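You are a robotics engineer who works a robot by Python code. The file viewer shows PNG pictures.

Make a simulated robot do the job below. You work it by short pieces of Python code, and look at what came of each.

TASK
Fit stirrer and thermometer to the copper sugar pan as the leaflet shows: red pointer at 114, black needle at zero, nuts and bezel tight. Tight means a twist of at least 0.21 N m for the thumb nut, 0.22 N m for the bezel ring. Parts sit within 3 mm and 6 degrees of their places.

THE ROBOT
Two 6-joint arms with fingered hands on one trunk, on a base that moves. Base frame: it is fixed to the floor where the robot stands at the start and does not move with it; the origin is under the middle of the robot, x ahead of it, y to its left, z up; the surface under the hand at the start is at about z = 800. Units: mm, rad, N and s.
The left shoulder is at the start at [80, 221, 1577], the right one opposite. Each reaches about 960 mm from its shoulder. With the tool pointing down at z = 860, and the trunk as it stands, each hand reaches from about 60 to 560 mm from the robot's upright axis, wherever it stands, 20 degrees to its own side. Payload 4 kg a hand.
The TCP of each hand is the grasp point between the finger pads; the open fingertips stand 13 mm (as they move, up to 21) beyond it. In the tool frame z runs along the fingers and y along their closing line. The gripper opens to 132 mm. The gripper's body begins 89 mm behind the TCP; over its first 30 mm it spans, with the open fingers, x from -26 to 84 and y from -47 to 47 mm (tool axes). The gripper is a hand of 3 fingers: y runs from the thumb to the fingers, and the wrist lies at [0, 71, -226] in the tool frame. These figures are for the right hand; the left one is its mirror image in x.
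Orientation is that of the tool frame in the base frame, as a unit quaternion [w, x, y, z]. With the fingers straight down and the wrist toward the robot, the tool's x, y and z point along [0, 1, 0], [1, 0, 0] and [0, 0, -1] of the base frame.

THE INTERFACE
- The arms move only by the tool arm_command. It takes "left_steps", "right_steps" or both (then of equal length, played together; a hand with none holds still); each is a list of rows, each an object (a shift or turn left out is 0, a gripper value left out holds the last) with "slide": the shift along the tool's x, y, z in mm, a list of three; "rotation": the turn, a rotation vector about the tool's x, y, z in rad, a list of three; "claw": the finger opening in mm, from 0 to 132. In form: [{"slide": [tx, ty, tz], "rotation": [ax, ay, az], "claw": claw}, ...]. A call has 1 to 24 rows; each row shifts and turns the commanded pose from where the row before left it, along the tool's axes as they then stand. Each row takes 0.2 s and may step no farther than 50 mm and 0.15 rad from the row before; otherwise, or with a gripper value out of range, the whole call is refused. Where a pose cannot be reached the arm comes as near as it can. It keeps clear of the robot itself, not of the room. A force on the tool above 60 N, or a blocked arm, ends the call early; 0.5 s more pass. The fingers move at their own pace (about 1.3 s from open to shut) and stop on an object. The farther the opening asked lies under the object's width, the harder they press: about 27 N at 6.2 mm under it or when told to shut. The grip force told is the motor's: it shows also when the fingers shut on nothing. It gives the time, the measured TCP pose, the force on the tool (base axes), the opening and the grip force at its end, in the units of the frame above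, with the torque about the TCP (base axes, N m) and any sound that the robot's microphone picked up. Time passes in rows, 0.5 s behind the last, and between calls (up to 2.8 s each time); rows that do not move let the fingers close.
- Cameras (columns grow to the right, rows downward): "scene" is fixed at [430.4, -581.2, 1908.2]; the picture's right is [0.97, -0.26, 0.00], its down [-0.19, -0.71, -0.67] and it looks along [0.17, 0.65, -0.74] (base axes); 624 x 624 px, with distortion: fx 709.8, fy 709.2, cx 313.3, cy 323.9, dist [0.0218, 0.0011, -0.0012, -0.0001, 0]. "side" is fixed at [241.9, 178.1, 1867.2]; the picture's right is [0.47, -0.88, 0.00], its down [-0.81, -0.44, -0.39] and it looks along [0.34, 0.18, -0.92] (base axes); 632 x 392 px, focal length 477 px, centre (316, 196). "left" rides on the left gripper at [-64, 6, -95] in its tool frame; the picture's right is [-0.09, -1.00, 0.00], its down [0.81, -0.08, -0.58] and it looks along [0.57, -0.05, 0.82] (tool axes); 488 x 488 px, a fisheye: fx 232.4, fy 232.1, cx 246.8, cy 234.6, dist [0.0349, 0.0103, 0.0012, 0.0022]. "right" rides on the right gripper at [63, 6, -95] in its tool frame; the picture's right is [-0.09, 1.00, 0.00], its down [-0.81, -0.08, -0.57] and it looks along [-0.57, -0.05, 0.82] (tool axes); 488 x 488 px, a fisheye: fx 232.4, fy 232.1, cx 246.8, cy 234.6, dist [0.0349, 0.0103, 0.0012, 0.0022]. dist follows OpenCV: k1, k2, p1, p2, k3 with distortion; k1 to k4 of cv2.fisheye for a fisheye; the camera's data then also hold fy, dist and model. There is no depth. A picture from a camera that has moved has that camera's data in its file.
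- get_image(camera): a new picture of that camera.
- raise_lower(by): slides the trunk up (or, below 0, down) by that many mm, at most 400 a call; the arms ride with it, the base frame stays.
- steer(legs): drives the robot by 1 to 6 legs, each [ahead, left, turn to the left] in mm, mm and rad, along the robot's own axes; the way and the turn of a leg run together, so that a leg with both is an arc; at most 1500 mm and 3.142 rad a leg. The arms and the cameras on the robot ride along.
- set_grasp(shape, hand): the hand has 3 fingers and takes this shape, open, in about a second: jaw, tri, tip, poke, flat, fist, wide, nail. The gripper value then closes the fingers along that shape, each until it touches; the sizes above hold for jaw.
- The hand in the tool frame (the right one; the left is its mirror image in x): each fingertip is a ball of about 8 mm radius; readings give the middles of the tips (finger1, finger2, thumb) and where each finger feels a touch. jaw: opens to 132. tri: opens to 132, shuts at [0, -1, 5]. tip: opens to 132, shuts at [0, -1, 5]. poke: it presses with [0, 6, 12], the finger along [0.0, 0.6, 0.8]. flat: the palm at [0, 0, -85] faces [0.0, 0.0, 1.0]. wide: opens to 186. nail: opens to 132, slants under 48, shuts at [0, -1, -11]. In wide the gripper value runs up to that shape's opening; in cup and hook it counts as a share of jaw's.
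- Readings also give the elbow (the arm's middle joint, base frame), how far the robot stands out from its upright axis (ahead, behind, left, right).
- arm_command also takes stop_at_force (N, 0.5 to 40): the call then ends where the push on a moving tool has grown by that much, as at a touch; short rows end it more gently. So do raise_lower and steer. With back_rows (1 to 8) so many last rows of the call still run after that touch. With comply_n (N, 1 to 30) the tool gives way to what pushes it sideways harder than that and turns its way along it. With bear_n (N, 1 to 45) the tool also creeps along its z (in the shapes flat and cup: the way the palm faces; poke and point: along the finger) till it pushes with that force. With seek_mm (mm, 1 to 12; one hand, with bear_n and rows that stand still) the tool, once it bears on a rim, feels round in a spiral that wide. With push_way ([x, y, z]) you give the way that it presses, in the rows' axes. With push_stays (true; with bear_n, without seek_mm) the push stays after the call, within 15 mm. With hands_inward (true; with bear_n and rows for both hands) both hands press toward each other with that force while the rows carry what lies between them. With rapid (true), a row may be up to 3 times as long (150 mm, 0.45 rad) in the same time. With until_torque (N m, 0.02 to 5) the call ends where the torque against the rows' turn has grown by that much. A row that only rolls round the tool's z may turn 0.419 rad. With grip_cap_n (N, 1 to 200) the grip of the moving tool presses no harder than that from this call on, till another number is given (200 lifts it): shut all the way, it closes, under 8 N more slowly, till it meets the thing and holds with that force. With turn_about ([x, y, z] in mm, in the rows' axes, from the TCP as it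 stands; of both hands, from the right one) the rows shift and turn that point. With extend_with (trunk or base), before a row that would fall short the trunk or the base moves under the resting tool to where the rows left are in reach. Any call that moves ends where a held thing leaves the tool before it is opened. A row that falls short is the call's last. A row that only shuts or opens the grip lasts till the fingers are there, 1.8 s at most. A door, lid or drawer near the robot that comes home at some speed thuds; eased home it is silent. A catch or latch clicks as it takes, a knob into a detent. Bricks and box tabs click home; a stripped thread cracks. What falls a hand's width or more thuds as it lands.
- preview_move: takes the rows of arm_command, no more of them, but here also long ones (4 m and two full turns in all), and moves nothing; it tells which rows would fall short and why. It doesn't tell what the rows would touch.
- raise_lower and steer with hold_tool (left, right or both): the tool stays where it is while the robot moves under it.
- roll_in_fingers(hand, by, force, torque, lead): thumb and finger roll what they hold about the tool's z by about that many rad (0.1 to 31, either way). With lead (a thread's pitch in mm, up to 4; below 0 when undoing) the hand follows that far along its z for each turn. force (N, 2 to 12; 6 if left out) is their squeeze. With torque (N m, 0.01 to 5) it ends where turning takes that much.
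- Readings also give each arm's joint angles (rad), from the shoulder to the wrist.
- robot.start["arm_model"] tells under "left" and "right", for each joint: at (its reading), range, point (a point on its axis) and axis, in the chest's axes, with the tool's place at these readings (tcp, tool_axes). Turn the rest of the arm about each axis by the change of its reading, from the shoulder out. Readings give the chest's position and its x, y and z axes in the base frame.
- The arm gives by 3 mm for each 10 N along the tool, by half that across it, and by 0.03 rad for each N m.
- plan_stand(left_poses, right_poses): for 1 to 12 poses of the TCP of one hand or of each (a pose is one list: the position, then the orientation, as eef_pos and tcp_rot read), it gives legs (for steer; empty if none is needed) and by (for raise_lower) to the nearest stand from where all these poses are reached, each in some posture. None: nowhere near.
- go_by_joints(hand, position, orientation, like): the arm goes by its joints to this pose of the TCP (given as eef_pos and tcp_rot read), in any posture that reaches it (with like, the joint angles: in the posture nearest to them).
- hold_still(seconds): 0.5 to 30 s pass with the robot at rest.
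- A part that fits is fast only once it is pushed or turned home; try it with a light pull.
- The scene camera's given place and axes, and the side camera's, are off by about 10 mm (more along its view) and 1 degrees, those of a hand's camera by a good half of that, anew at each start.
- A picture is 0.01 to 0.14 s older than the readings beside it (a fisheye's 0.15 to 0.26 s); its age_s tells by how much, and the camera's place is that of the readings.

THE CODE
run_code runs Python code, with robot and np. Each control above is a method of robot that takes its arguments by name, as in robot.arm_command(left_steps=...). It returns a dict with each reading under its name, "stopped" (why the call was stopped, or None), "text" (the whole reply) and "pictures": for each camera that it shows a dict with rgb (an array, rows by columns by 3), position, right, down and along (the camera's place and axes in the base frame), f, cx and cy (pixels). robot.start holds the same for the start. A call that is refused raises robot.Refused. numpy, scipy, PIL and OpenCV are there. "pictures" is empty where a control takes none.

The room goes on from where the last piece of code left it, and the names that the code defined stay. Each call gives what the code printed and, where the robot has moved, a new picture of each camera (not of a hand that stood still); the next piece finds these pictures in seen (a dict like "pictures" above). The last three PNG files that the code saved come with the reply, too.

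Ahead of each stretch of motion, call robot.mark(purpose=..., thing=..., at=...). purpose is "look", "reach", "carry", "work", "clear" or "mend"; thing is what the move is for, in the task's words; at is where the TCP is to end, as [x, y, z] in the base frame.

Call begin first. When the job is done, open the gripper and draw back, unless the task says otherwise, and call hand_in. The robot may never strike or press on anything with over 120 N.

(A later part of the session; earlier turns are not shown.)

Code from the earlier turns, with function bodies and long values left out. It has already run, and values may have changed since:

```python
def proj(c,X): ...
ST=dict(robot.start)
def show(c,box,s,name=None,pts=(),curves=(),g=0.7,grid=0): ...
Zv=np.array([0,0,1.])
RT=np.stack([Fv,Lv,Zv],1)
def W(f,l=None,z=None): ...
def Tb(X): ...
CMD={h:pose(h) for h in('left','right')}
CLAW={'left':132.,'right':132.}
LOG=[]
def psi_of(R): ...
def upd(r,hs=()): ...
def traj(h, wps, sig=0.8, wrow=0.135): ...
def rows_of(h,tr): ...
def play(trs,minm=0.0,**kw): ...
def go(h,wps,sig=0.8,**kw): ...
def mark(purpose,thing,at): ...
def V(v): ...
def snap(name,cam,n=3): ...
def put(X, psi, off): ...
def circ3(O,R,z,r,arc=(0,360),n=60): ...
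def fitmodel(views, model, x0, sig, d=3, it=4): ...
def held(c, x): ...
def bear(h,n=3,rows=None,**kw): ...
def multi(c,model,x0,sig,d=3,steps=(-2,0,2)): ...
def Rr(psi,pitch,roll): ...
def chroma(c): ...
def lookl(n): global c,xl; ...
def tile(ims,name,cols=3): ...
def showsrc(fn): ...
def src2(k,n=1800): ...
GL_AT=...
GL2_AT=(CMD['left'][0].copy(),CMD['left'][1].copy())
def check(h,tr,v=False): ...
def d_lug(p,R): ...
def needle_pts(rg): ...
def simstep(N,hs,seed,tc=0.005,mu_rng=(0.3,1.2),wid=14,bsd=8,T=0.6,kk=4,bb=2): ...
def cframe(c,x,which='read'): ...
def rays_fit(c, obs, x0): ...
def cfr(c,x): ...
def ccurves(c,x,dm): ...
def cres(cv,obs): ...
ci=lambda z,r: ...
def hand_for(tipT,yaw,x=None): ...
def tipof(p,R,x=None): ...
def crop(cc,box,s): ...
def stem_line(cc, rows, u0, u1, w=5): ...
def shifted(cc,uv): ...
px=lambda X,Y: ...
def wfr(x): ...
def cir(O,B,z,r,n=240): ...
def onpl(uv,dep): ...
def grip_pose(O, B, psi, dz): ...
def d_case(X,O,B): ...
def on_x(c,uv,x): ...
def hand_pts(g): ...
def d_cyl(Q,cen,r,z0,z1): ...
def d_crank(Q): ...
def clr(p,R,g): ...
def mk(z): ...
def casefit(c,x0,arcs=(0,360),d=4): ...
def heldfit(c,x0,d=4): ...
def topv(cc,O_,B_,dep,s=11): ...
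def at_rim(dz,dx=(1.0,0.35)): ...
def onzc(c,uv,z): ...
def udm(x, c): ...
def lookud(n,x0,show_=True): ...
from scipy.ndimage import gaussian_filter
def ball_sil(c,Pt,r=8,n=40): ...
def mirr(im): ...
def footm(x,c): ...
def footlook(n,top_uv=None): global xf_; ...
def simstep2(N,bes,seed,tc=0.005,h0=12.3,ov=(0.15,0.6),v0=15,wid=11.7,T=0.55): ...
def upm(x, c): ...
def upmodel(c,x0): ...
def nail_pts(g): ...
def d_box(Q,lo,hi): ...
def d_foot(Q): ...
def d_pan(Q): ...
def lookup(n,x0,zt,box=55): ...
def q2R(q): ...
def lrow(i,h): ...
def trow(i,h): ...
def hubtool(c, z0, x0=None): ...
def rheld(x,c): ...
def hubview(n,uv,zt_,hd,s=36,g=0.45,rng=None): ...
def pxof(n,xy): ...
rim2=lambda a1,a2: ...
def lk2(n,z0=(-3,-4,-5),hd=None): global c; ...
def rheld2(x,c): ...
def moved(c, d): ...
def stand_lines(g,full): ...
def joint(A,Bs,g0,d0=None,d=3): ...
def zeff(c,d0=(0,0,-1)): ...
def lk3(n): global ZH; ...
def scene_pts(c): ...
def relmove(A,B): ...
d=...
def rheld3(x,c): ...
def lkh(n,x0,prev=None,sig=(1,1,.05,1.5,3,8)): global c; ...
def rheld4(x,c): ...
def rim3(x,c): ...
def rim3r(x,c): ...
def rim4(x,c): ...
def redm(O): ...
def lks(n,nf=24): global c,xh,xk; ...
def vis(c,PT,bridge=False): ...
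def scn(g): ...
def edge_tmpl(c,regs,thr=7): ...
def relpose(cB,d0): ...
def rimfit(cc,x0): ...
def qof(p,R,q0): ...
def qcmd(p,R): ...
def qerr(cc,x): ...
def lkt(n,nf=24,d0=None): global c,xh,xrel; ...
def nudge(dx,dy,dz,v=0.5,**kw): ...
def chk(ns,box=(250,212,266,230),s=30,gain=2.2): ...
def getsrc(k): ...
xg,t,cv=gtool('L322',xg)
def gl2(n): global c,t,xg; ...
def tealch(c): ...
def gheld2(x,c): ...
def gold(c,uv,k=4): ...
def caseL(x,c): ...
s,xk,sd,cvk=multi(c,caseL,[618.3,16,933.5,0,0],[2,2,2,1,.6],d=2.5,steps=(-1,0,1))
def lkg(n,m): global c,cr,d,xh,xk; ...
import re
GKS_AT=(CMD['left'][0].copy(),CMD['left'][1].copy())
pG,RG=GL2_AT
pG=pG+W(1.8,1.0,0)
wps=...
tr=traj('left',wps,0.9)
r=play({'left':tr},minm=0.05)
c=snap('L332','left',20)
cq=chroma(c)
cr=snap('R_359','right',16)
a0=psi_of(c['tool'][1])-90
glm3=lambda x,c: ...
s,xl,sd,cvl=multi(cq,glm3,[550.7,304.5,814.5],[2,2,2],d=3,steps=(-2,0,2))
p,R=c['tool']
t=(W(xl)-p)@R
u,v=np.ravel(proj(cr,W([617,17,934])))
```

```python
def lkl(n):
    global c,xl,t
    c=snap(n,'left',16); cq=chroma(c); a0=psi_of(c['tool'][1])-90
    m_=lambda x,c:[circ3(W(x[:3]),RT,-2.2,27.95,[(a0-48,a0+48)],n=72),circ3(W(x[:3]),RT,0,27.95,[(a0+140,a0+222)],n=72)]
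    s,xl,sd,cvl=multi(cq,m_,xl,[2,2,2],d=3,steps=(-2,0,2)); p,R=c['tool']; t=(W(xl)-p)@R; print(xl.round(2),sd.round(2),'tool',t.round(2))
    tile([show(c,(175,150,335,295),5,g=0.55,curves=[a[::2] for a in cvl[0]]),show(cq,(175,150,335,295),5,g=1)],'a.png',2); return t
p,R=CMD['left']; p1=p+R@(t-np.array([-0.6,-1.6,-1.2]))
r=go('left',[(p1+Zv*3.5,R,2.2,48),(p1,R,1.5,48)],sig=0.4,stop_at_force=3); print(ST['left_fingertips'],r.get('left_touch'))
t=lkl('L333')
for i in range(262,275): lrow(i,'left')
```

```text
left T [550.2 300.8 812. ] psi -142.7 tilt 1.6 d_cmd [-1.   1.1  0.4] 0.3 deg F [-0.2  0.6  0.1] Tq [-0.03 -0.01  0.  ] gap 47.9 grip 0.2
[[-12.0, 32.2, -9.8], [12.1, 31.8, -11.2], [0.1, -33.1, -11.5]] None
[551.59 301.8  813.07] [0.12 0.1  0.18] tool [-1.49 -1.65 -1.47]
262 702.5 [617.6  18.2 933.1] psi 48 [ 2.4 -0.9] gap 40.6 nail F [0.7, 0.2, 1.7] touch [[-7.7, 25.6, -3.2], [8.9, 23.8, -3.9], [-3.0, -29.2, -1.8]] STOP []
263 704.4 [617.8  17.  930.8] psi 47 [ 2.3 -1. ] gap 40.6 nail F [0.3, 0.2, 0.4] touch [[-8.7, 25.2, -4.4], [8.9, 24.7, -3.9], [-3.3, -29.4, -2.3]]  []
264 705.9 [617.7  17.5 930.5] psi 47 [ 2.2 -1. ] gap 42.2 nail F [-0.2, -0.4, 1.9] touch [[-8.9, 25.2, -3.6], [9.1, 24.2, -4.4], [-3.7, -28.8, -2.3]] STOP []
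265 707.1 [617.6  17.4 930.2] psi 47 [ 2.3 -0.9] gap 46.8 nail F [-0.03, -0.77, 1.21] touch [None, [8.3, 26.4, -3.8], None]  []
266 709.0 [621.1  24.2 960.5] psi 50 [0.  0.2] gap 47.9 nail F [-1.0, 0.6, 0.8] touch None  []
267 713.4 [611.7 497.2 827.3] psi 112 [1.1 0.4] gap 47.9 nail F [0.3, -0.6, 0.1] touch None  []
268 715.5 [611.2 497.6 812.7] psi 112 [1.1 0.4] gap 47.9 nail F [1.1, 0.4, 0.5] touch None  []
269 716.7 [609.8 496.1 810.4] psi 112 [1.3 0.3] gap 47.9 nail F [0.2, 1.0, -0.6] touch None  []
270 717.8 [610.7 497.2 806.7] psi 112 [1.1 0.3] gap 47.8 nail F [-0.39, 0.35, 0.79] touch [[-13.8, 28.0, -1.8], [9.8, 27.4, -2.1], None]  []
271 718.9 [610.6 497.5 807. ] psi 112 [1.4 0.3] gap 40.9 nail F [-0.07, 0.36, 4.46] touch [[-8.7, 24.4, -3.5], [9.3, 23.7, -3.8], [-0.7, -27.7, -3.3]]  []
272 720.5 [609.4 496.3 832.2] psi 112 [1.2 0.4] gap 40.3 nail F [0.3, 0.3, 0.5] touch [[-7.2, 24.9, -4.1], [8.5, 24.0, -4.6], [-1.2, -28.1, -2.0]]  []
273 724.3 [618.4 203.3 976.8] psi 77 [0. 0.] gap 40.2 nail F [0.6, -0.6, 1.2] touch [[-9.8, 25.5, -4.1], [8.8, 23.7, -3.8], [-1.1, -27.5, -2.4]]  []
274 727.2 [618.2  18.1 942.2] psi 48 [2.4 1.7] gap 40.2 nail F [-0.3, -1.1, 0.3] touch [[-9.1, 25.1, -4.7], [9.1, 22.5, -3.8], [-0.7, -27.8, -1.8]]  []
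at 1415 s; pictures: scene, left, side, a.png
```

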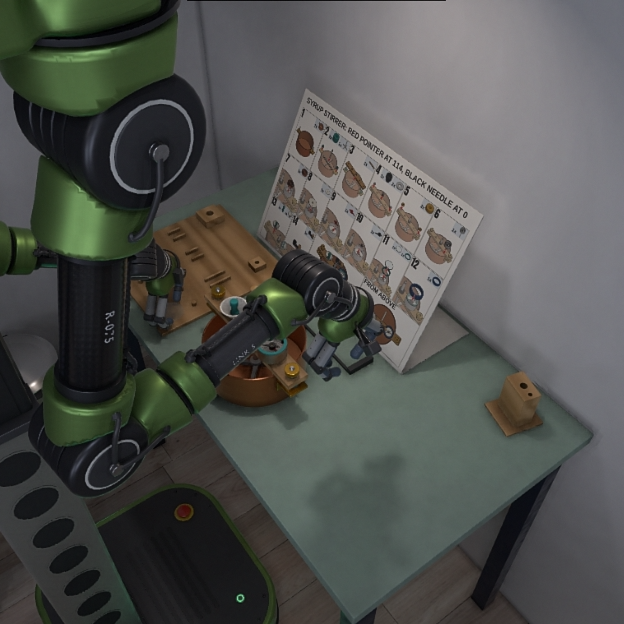

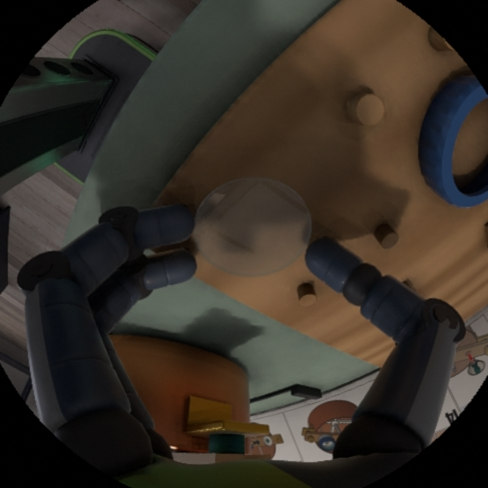

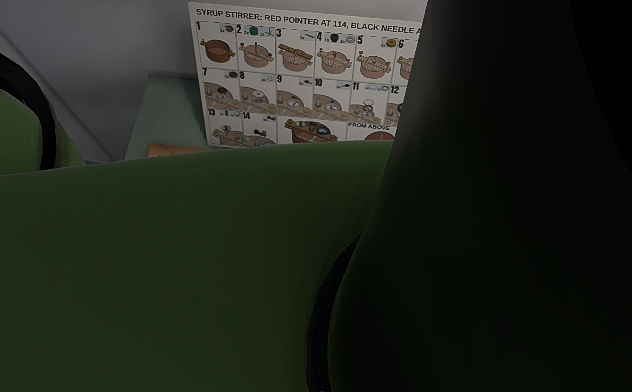

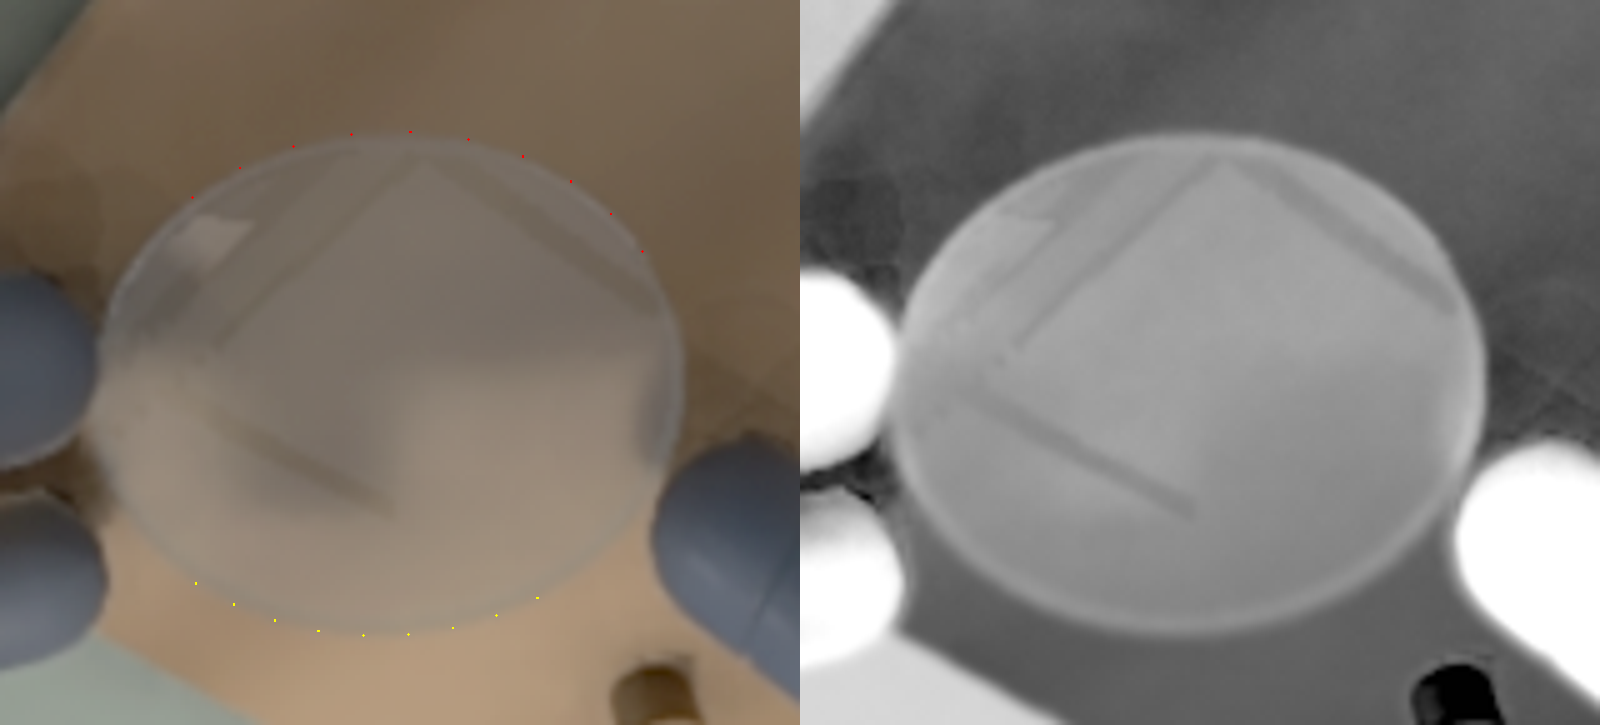

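```python
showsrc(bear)
p,R=CMD['left']
r=go('left',[(p+R@np.array([-0.6,0,2.2]),R,1.1,48)],sig=0.3,stop_at_force=3); print(ST['left_fingertips'],r.get('left_touch'))
r=bear('left',3,rows=[{}]*3); t=lkl('L334'); tt=r.get('left_touch')
if tt and sum(x is not None for x in tt)>=2 and abs(t[1]+1.7)<1.4 and abs(t[0])<2.2:
    r=bear('left',3,rows=[{'claw':0},{}],grip_cap_n=5); CLAW['left']=0; t=lkl('L335')
```

```text
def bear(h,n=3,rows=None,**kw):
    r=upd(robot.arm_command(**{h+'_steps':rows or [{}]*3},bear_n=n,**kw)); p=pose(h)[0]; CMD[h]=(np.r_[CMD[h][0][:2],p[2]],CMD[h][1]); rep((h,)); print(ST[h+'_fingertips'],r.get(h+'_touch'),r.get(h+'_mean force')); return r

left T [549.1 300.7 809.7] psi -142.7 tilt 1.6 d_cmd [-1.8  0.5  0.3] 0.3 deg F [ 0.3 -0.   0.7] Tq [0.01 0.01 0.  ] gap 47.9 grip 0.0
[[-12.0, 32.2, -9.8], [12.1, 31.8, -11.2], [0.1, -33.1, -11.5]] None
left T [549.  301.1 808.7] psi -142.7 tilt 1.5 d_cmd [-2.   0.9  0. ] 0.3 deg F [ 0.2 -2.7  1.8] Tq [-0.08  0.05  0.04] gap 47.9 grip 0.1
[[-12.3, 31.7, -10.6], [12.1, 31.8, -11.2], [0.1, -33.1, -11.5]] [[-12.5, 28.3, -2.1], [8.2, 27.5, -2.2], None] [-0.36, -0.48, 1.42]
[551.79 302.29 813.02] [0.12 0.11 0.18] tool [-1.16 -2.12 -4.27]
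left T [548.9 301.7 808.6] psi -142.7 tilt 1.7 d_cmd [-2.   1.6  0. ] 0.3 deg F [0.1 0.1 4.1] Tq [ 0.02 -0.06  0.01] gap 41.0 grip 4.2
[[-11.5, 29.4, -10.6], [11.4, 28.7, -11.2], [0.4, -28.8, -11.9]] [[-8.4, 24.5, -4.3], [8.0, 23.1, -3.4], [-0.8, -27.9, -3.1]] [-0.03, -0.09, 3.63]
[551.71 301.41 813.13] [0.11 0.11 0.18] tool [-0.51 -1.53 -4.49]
at 1418 s; pictures: scene, left, side, a.png
```

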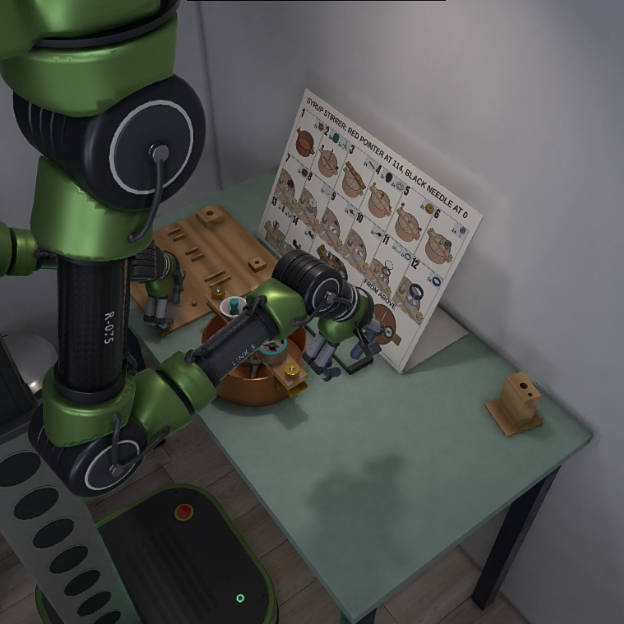

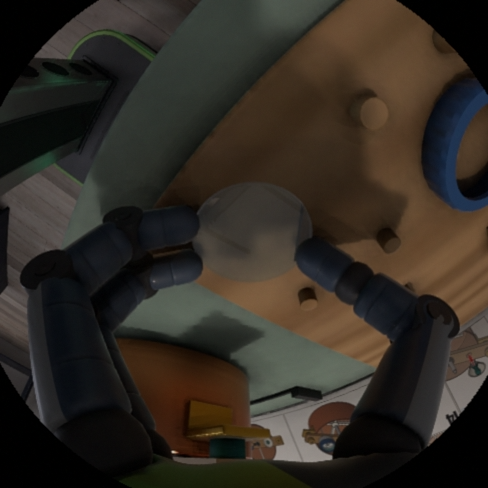

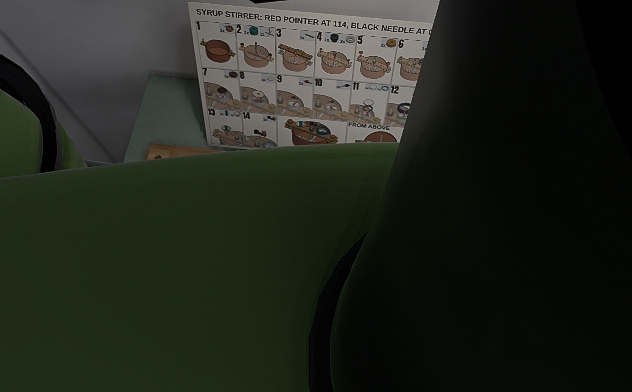

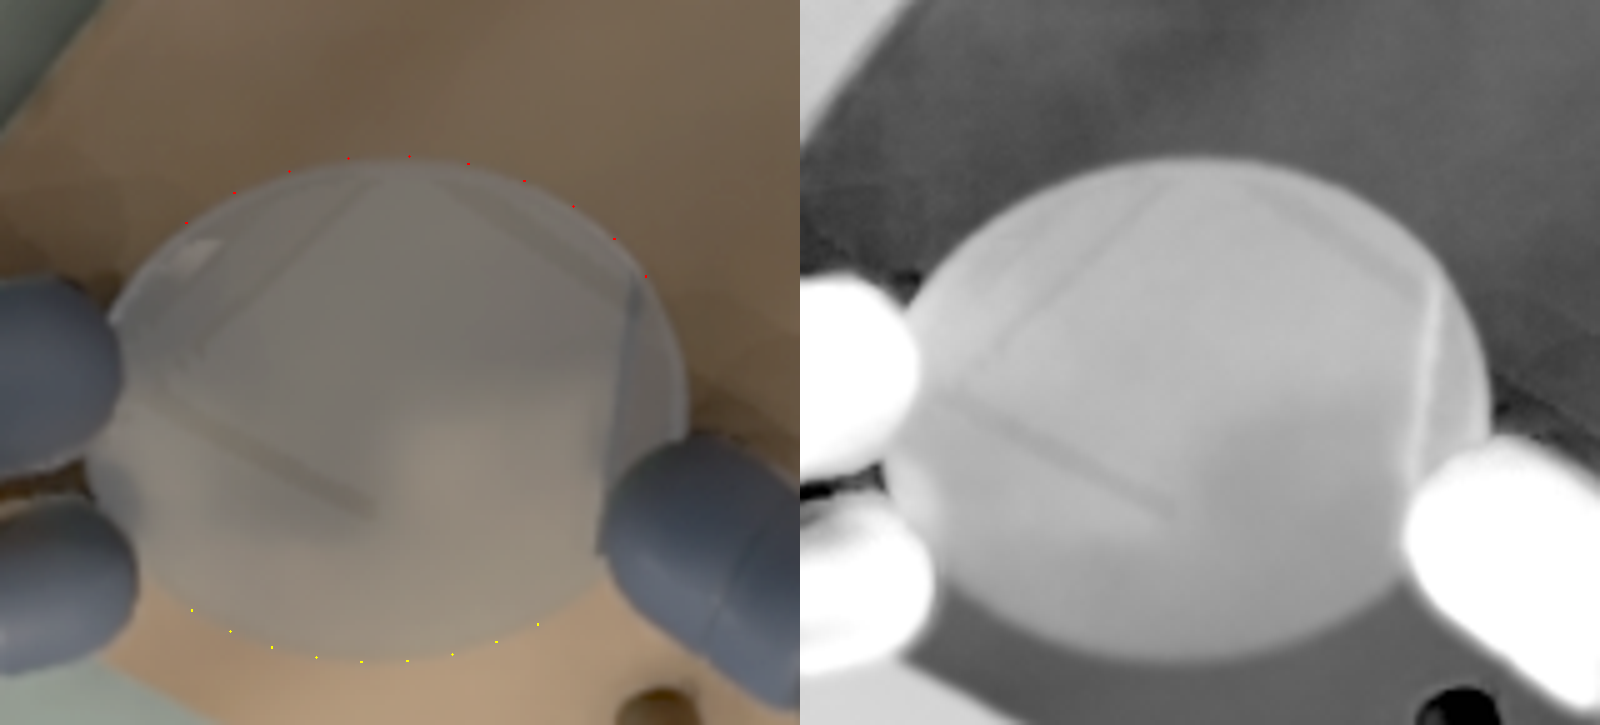

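```python
p,R=CMD['left']; mark('mend','glass',GL_AT[0])
r=go('left',[(p+Zv*6,R,3,0),(p+Zv*23,R,8,0)],sig=0.5); print(ST['left_fingertips'],r.get('left_touch'))
lh=lambda x,c:[circ3(*held(c,x),0,27.95,[(-38,40)],n=72),circ3(*held(c,x),2.2,27.95,[(135,250)],n=72)]
c=snap('L336','left',16); cq=chroma(c); xh,sd,cv=fitmodel([cq],lh,[-.5,-1.55,-4.45,-1.4,-.3],[1,.7,.4,1,1],d=2.5,it=5); print(xh.round(2),sd.round(2))
show(cq,(175,140,335,295),4.5,'b.png',g=1,curves=[a[::2] for a in cv[0]]); XGL=xh.copy()
tt=r.get('left_touch')
if tt and all(x is not None for x in tt) and abs(xh[3]+1.4)<2.5 and abs(xh[4])<2.5:
    Rg=Rr(190,1.4,0.3); ph,_=put((619.5,15.2,945.5),Rg,xh[:3])
    wps=[(W(546,290,905),Rr(215,1.4,.3),22,0),(W(555,215,988),Rr(208,1.4,.3),28,0),(W(592,90,1006),Rr(198,1.4,.3),28,0),(W(611,22,992),Rg,24,0),(ph+Zv*18,Rg,16,0),(ph,Rg,7,0)]
    tr=traj('left',wps,1.0); print(len(tr),check('left',tr))
    r=play({'left':tr},minm=0.05); print(ST['left_fingertips'],r.get('left_touch'),r.get('heard'))
    c=snap('L337','left',20); cr=snap('R_360','right',16); u,v=np.ravel(proj(cr,W([617,17,936])))
    tile([show(c,(175,135,335,295),5.8,g=0.55,curves=[proj(c,a)[::3] for a,b in lh(xh,c)]),show(cr,(u-36,v-36,u+40,v+40),12.2,g=0.6)],'a.png',2)
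```

```text
left T [548.5 301.2 830.6] psi -142.6 tilt 1.6 d_cmd [-2.5  1.  -1. ] 0.2 deg F [ 0.1  0.4 -0.6] Tq [-0.02 -0.01 -0.01] gap 40.9 grip 4.4
[[-11.5, 29.4, -10.6], [11.4, 28.7, -11.2], [0.4, -28.8, -11.9]] [[-7.6, 25.8, -4.3], [8.0, 23.7, -3.5], [-0.3, -29.2, -2.3]]
[-0.62 -2.07 -4.58 -2.21  0.35] [0.15 0.11 0.31 0.54 0.4 ]
23 0.4127354769461422
left T [615.7  15.7 940.1] psi -169.9 tilt 1.3 d_cmd [-2.   1.5 -0.8] 0.3 deg F [ 0.5 -0.2 -1.1] Tq [-0.01 -0.03  0.05] gap 40.6 grip 5.3
[[-12.4, 30.4, -10.2], [11.3, 28.5, -9.6], [0.5, -28.4, -12.0]] [[-8.4, 25.3, -3.0], [9.0, 24.4, -4.4], [-0.9, -27.5, -1.8]] None
at 1426 s; pictures: scene, left, side, b.png, a.png
```

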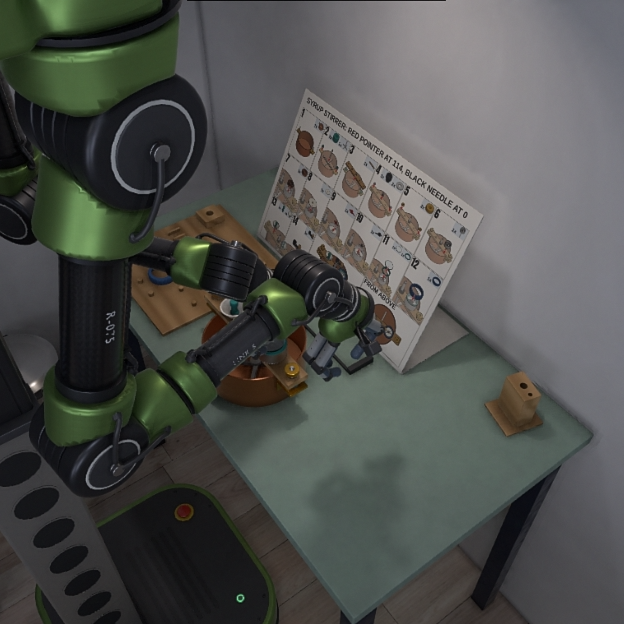

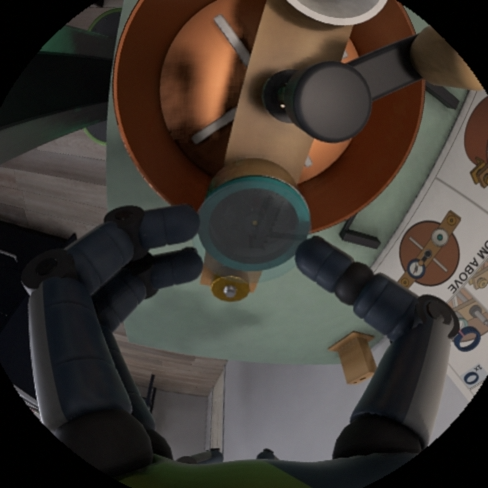

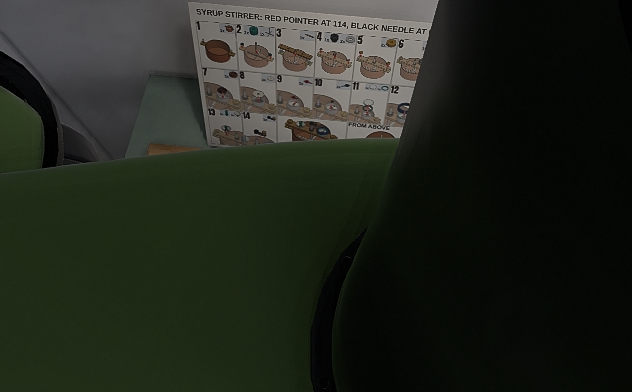

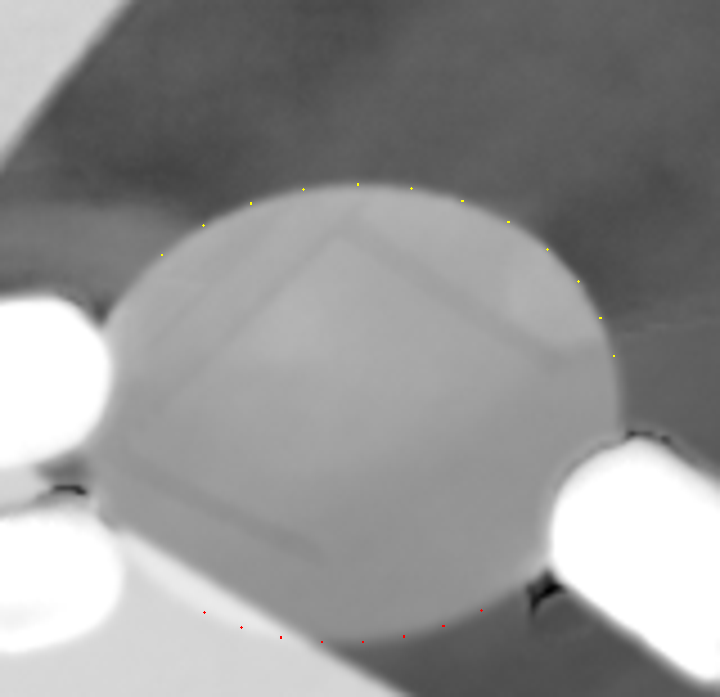

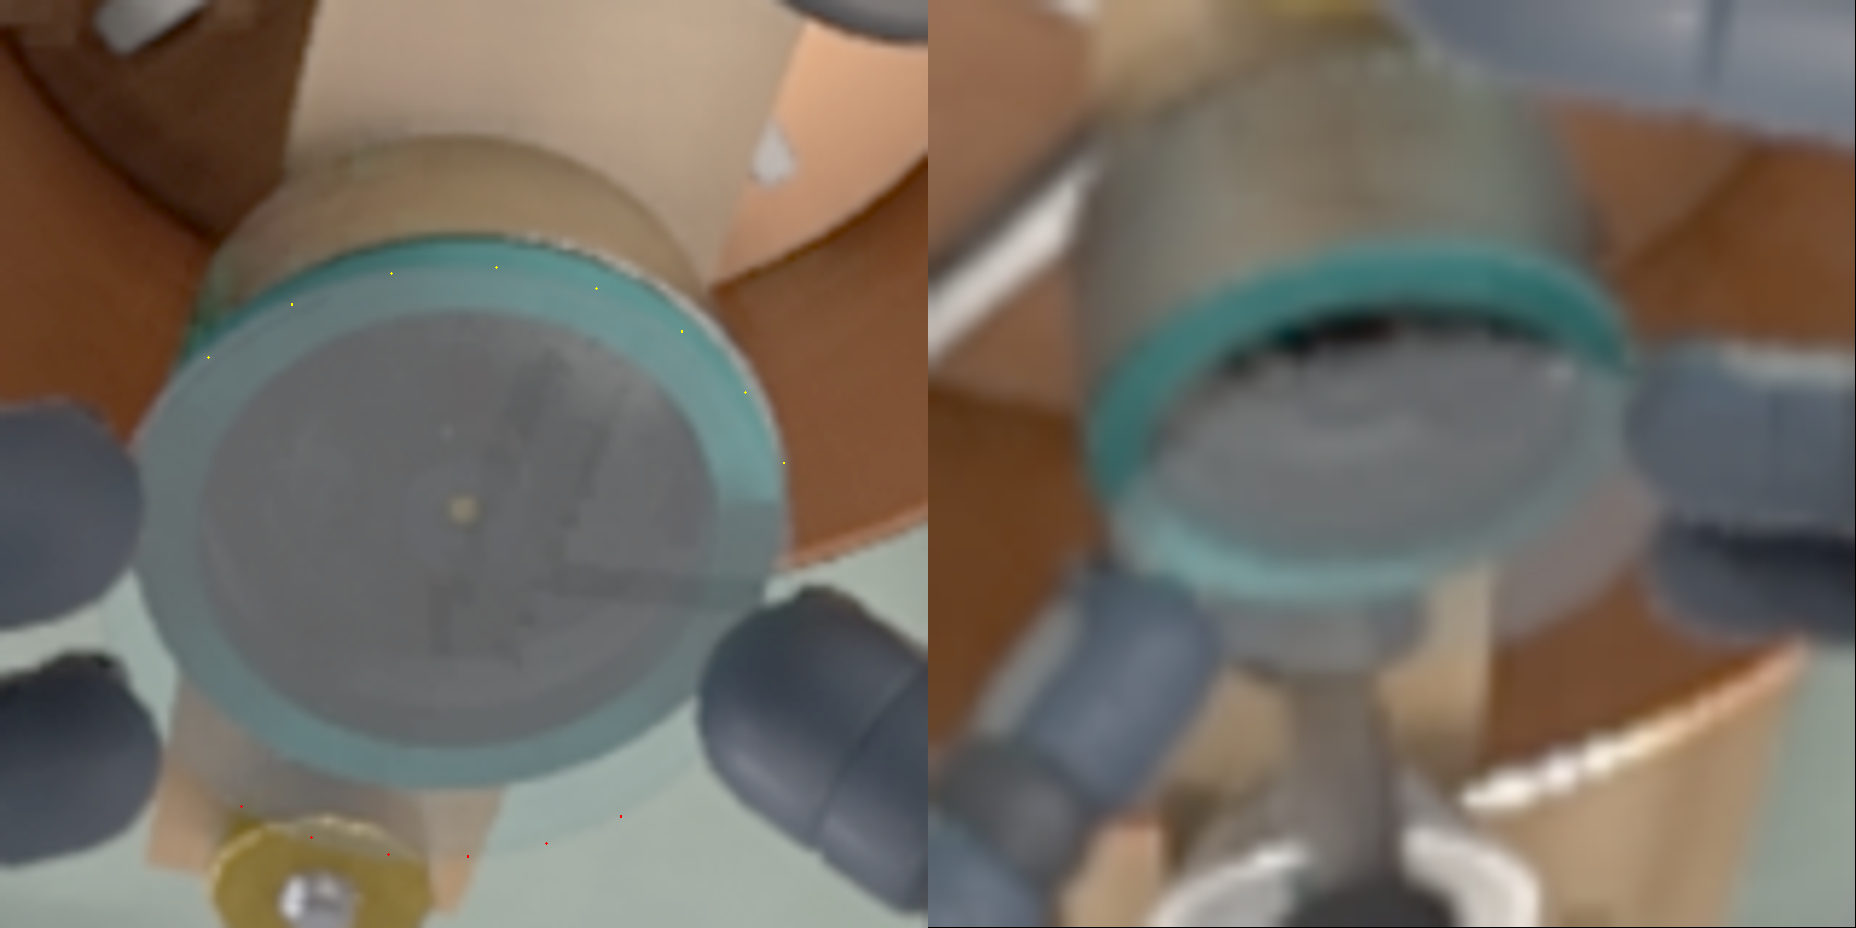

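```python
def enh(c,gain=2.5,sg=6):
    f=c['f32']; b=gaussian_filter(f,(sg,sg,0)); c2=dict(c); a=np.clip(b+(f-b)*gain,1,255).astype(np.float32); c2['f32']=a; c2['rgb']=a.astype(np.uint8); return c2
gm2=lambda x,c:[circ3(W(x[:3]),RT,0,22.37,[(20,180),(225,335)],n=72),circ3(W(x[:3]),RT,0,28,[(235,315)],n=72)]
def lkgl(new=None):
    global c,cr,xh,xg,d,xk
    if new: c=snap(new[0],'left',24); cr=snap(new[1],'right',16)
    ce=enh(c); xh,sd,cv=fitmodel([ce],lh2,XGL,[.5,.7,.25,.5,.5],d=2,it=6)
    s,xg,sdg,cvg=multi(ce,gm2,xg,[2,2,2],d=2,steps=(-1,0,1))
    s,xk,sdk,cvk=multi(c,lambda x,c:[a for i,a in enumerate(caseL(x,c)) if i>0],np.r_[xg-[0,0,2.2],1,.3],[2,2,1.2,.3,.3],d=2.5,steps=(-1,0,1))
    O,R=held(c,xh); d=Tb(O+R[:,2]*2.2)-xg; print('held',xh.round(2),sd.round(2),'gasket',xg.round(2),sdg.round(2),'case',xk[:3].round(2)); print('glass bottom - gasket top',d.round(2),'up',Tb(-R[:,2]).round(3))
    u,v=np.ravel(proj(cr,W([617,17,936])))
    tile([show(ce,(180,160,330,300),6.3,g=0.6,curves=[a[::2] for a in cv[0]+cvg[0]]),show(cr,(u-36,v-34,u+39,v+36),12.6,g=0.6)],'a.png',2)
lh2=lambda x,c:[circ3(*held(c,x),0,27.95,[(-38,40),(82,96)],n=72),circ3(*held(c,x),2.2,27.95,[(140,225)],n=72)]
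xg=np.array([620.5,14.5,935.]); lkgl()
```

```text
held [-0.8  -1.31 -4.76 -2.34  1.05] [0.12 0.12 0.2  0.37 0.28] gasket [620.21  14.5  935.97] [0.07 0.1  0.15] case [621.09  13.99 933.3 ]
glass bottom - gasket top [-1.53  0.69  7.5 ] up [0.01 0.03 1.  ]
at 1426 s; pictures: a.png
```

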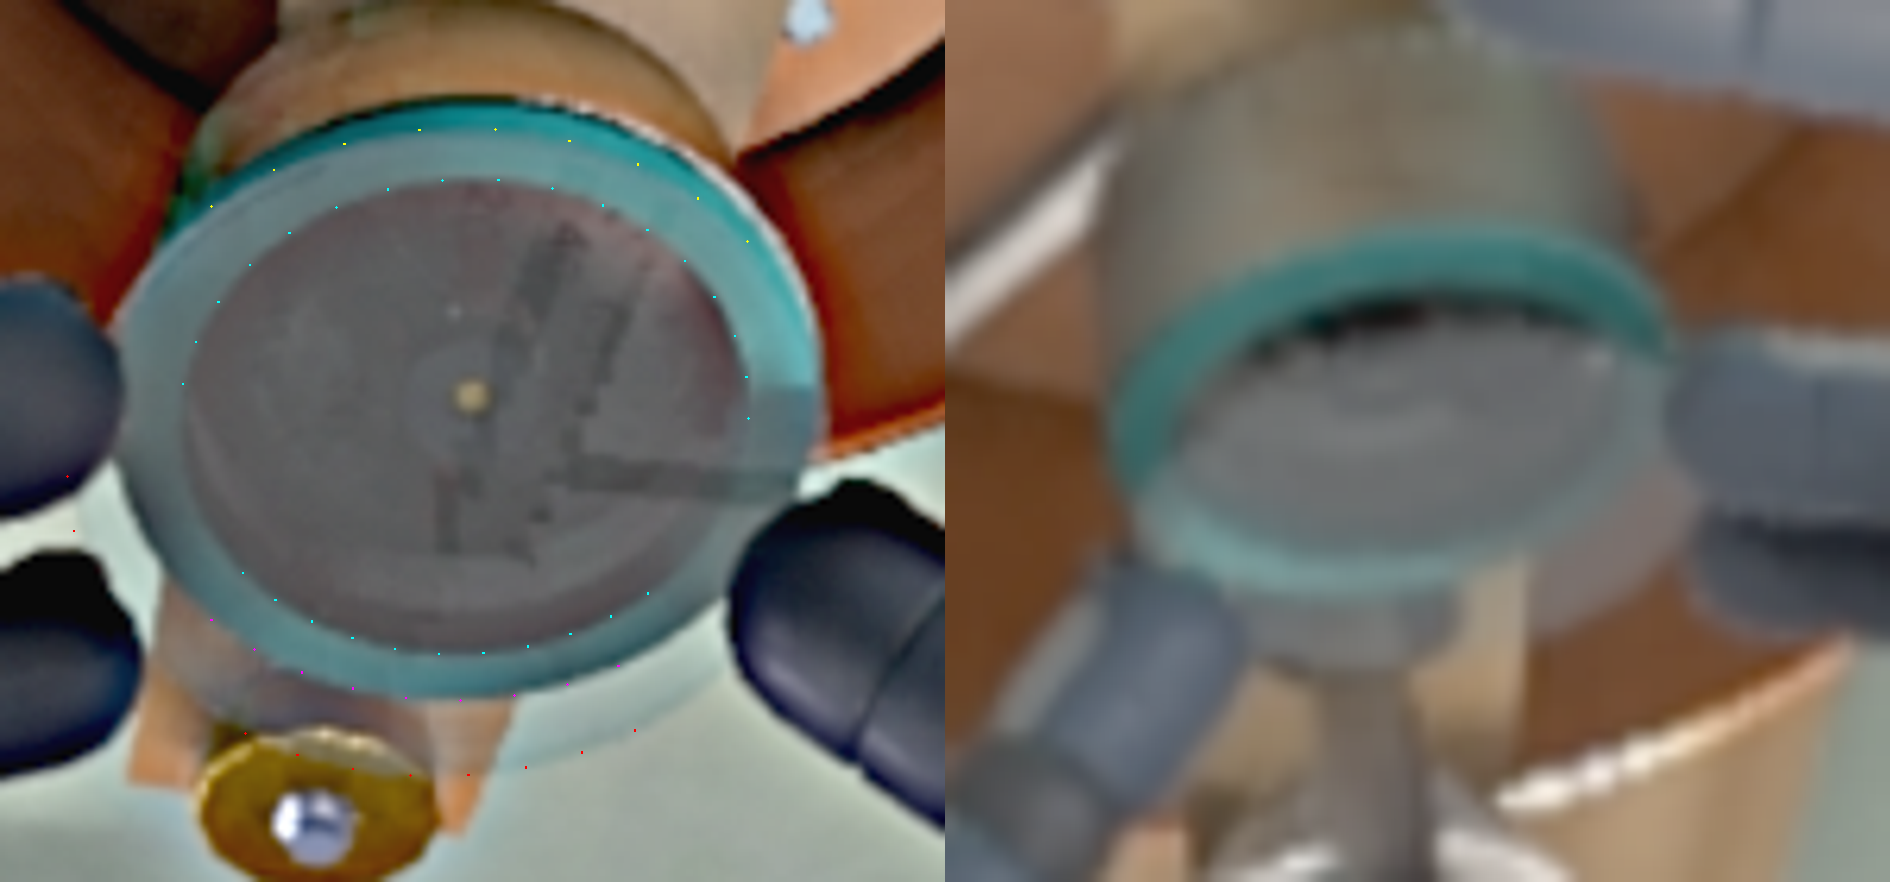

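```python
p,R=CMD['left']
r=go('left',[(p+W(1.8,-0.8,-3),R,2,0),(p+W(1.8,-0.8,-6.2),R,1.5,0)],sig=0.5,stop_at_force=3); print(ST['left_fingertips'],r.get('left_touch'))
lkgl(('L338','R_361'))
```

```text
left T [619.5  13.8 933. ] psi -170.1 tilt 1.3 d_cmd [ 0.   0.4 -1.7] 0.3 deg F [ 0.3 -0.1 -0.6] Tq [ 0.04 -0.03  0.03] gap 40.6 grip 4.9
[[-11.6, 28.8, -10.0], [11.3, 28.5, -9.6], [0.5, -29.1, -12.3]] [[-8.0, 25.0, -4.3], [7.5, 24.4, -3.3], [-0.4, -27.3, -1.4]]
held [-1.3  -2.19 -4.85 -2.82  1.37] [0.13 0.12 0.2  0.4  0.32] gasket [619.61  15.59 936.76] [0.07 0.1  0.14] case [620.55  15.1  933.91]
glass bottom - gasket top [ 1.63 -0.57  0.61] up [0.02 0.03 1.  ]
at 1428 s; pictures: scene, left, side, a.png
```

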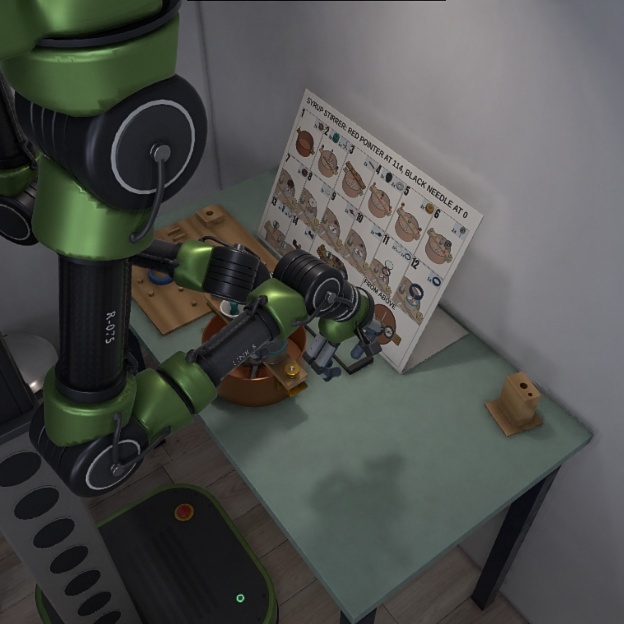

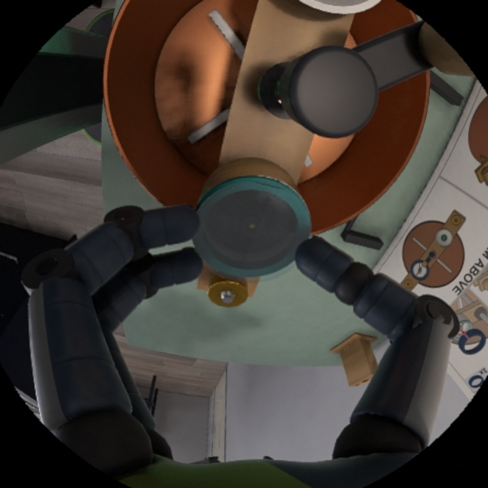

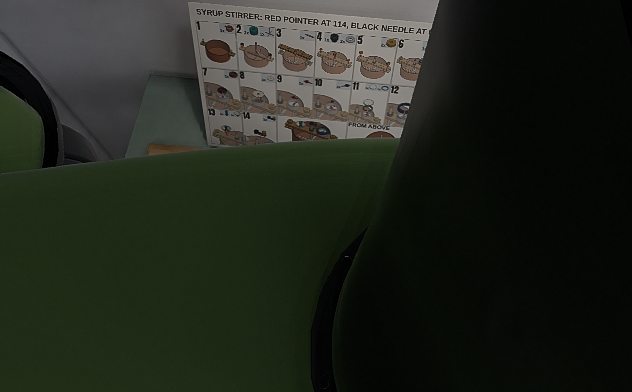

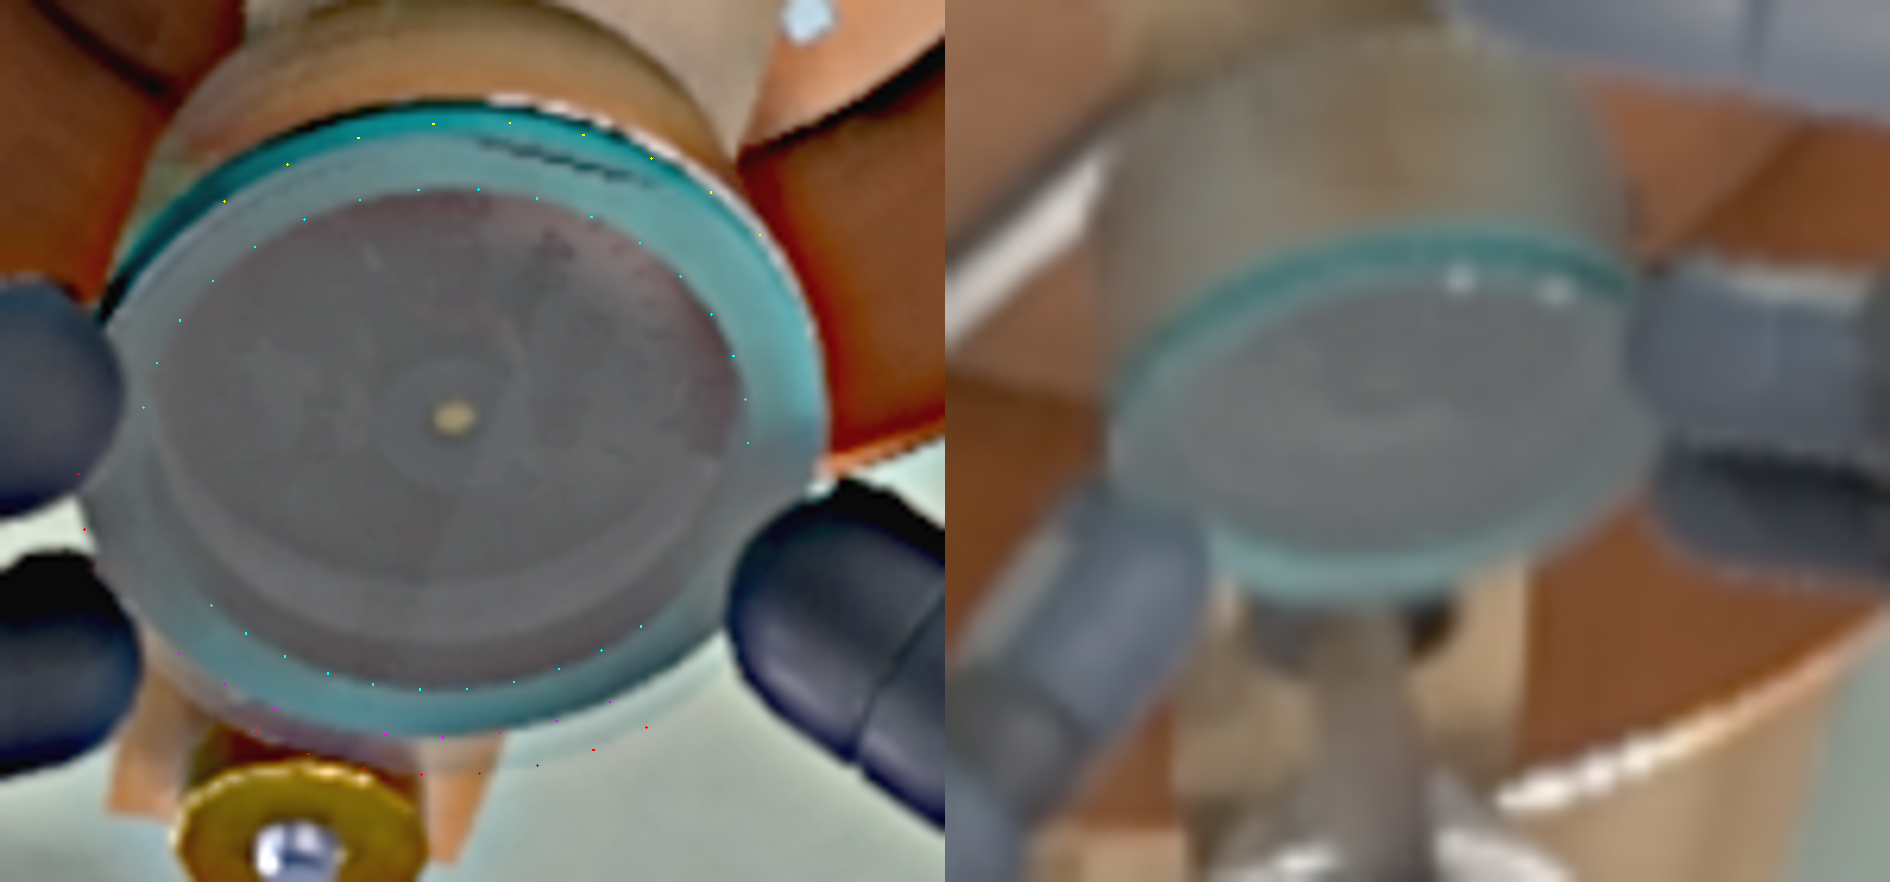

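```python
cA=V('L337'); xA,sd,_=fitmodel([enh(cA,1.8)],lh2,[-.7,-1.3,-4.6,-1.8,0.3],[.5,.7,.2,.5,.5],d=2,it=6); print(xA.round(2))
ce=enh(c,1.8); xB,sd,_=fitmodel([ce],lambda x,c:[circ3(*held(c,x),0,27.95,[(-38,38)],n=72),circ3(*held(c,x),2.2,27.95,[(138,165),(190,215)],n=72)],xA,[.3,.3,.15,.3,.3],d=1.2,it=6); print(xB.round(2))
XGL=xA.copy()
def ovl(xq):
    O,R=held(c,xq); d=Tb(O+R[:,2]*2.2)-xg; print('glass bottom - gasket top',d.round(2))
    xr,sd,cvr=fitmodel([V('R_359')],lambda x,c:[circ3(W(x[:3]),RT,0,22.37,[(-170,-10),(30,150)],n=60),circ3(W(x[:3]),RT,0,28,[(10,170)],n=60),circ3(W(x[:3]),RT,-2,28,[(-160,-20)],n=60)],XGR,[2,2,.3],d=2.5,it=6)
    u,v=np.ravel(proj(cr,W([617,17,936]))); cur=[proj(cr,circ3(W(xr+d),RT,0,27.95,[(-175,-5)],n=48)[0]),proj(cr,circ3(W(xr+d),RT,2.2,27.95,[(5,175)],n=48)[0]),cvr[0][2][::2],cvr[0][1][::2]]
    tile([show(enh(c,1.8),(180,165,330,295),6.3,g=0.6,curves=[proj(c,a)[::2] for a,b in lh2(xq,c)]),show(enh(cr,1.8,4),(u-34,v-26,u+36,v+34.7),13.5,g=0.6,curves=cur)],'a.png',2); return xr
XGR=Tb(onzc(V('R_359'),(u-36+(1562-1280)/8,v-36+272/8),934.7)); print(XGR)
XGR=ovl(xA); print(XGR)
```

```text
[-0.79 -1.15 -4.75 -1.93  1.03]
[-0.88 -1.33 -4.78 -2.15  1.11]
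[617.81  14.49 934.7 ]
glass bottom - gasket top [ 0.74 -1.23  0.49]
[617.28  16.93 934.73]
at 1428 s; pictures: a.png
```

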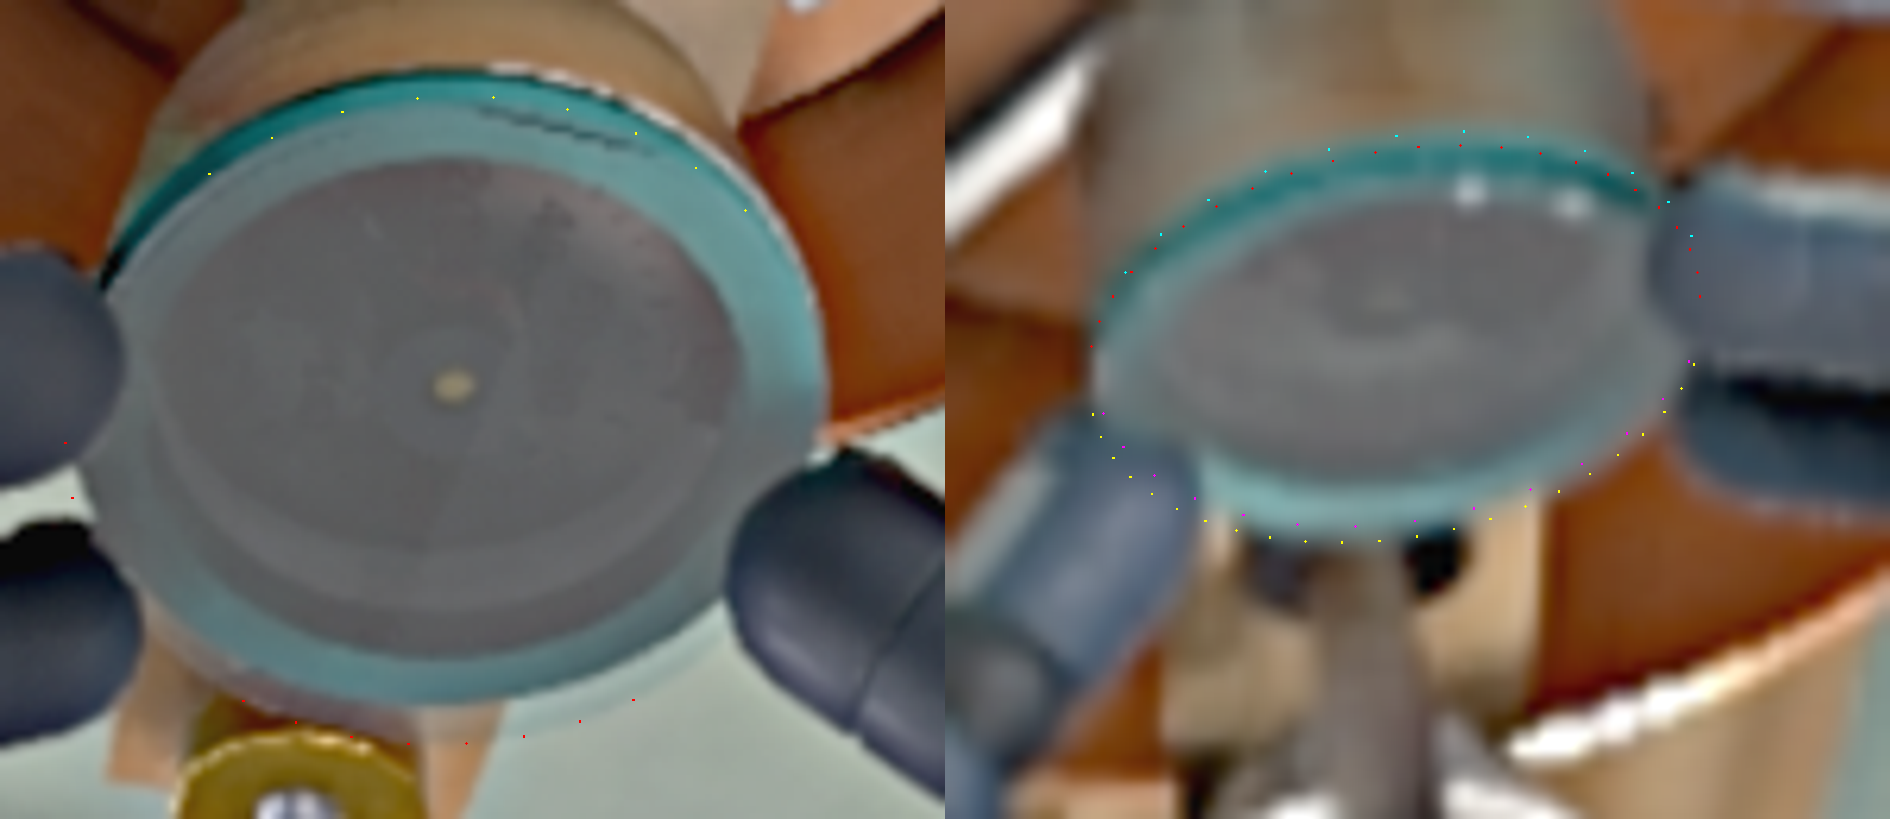

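```python
p,R=CMD['left']
t_=traj('left',[(p+W(-0.3,0.6,-0.8),R,0.7,0),(p+W(-0.3,0.6,-2.3),R,0.7,0)],0.3); r=upd(robot.arm_command(left_steps=rows_of('left',t_)+[{},{}])); CMD['left']=(t_[-1][0],t_[-1][1]); print(r.get('left_mean force'),ST['left_fingertips'],r.get('left_touch'))
def lkgl2(n,m):
    global c,cr,xg,xk,xh
    c=snap(n,'left',24); cr=snap(m,'right',24); ce=enh(c,1.8)
    s,xg,sdg,cvg=multi(ce,lambda x,c:gm2(x,c)[:1],xg,[2,2,2],d=2,steps=(-1,0,1))
    s,xk,sdk,cvk=multi(c,lambda x,c:[a for i,a in enumerate(caseL(x,c)) if i>0],np.r_[xg-[0,0,2.2],1,.3],[2,2,1.2,.3,.3],d=2.5,steps=(-1,0,1))
    xh,sd,_=fitmodel([ce],lambda x,c:[circ3(*held(c,x),0,27.95,[(-38,38)],n=72),circ3(*held(c,x),2.2,27.95,[(138,175),(190,215)],n=72)],XGL,[.3,.3,.15,.4,.6],d=1.2,it=6)
    print('gasket',xg.round(2),'case',xk[:3].round(2),'held',xh.round(2)); ovl(xh)
lkgl2('L339','R_362')
```

```text
[0.0, -0.32, 3.21] [[-12.3, 29.2, -10.8], [11.3, 28.5, -9.6], [0.5, -29.1, -12.3]] [[-7.6, 25.3, -4.3], [7.7, 23.6, -3.6], [-0.3, -28.3, -0.9]]
gasket [619.6   15.71 935.34] case [620.53  14.77 932.43] held [-1.69 -1.14 -4.7  -1.68  1.75]
glass bottom - gasket top [ 0.3   0.11 -0.44]
at 1429 s; pictures: scene, side, a.png
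```

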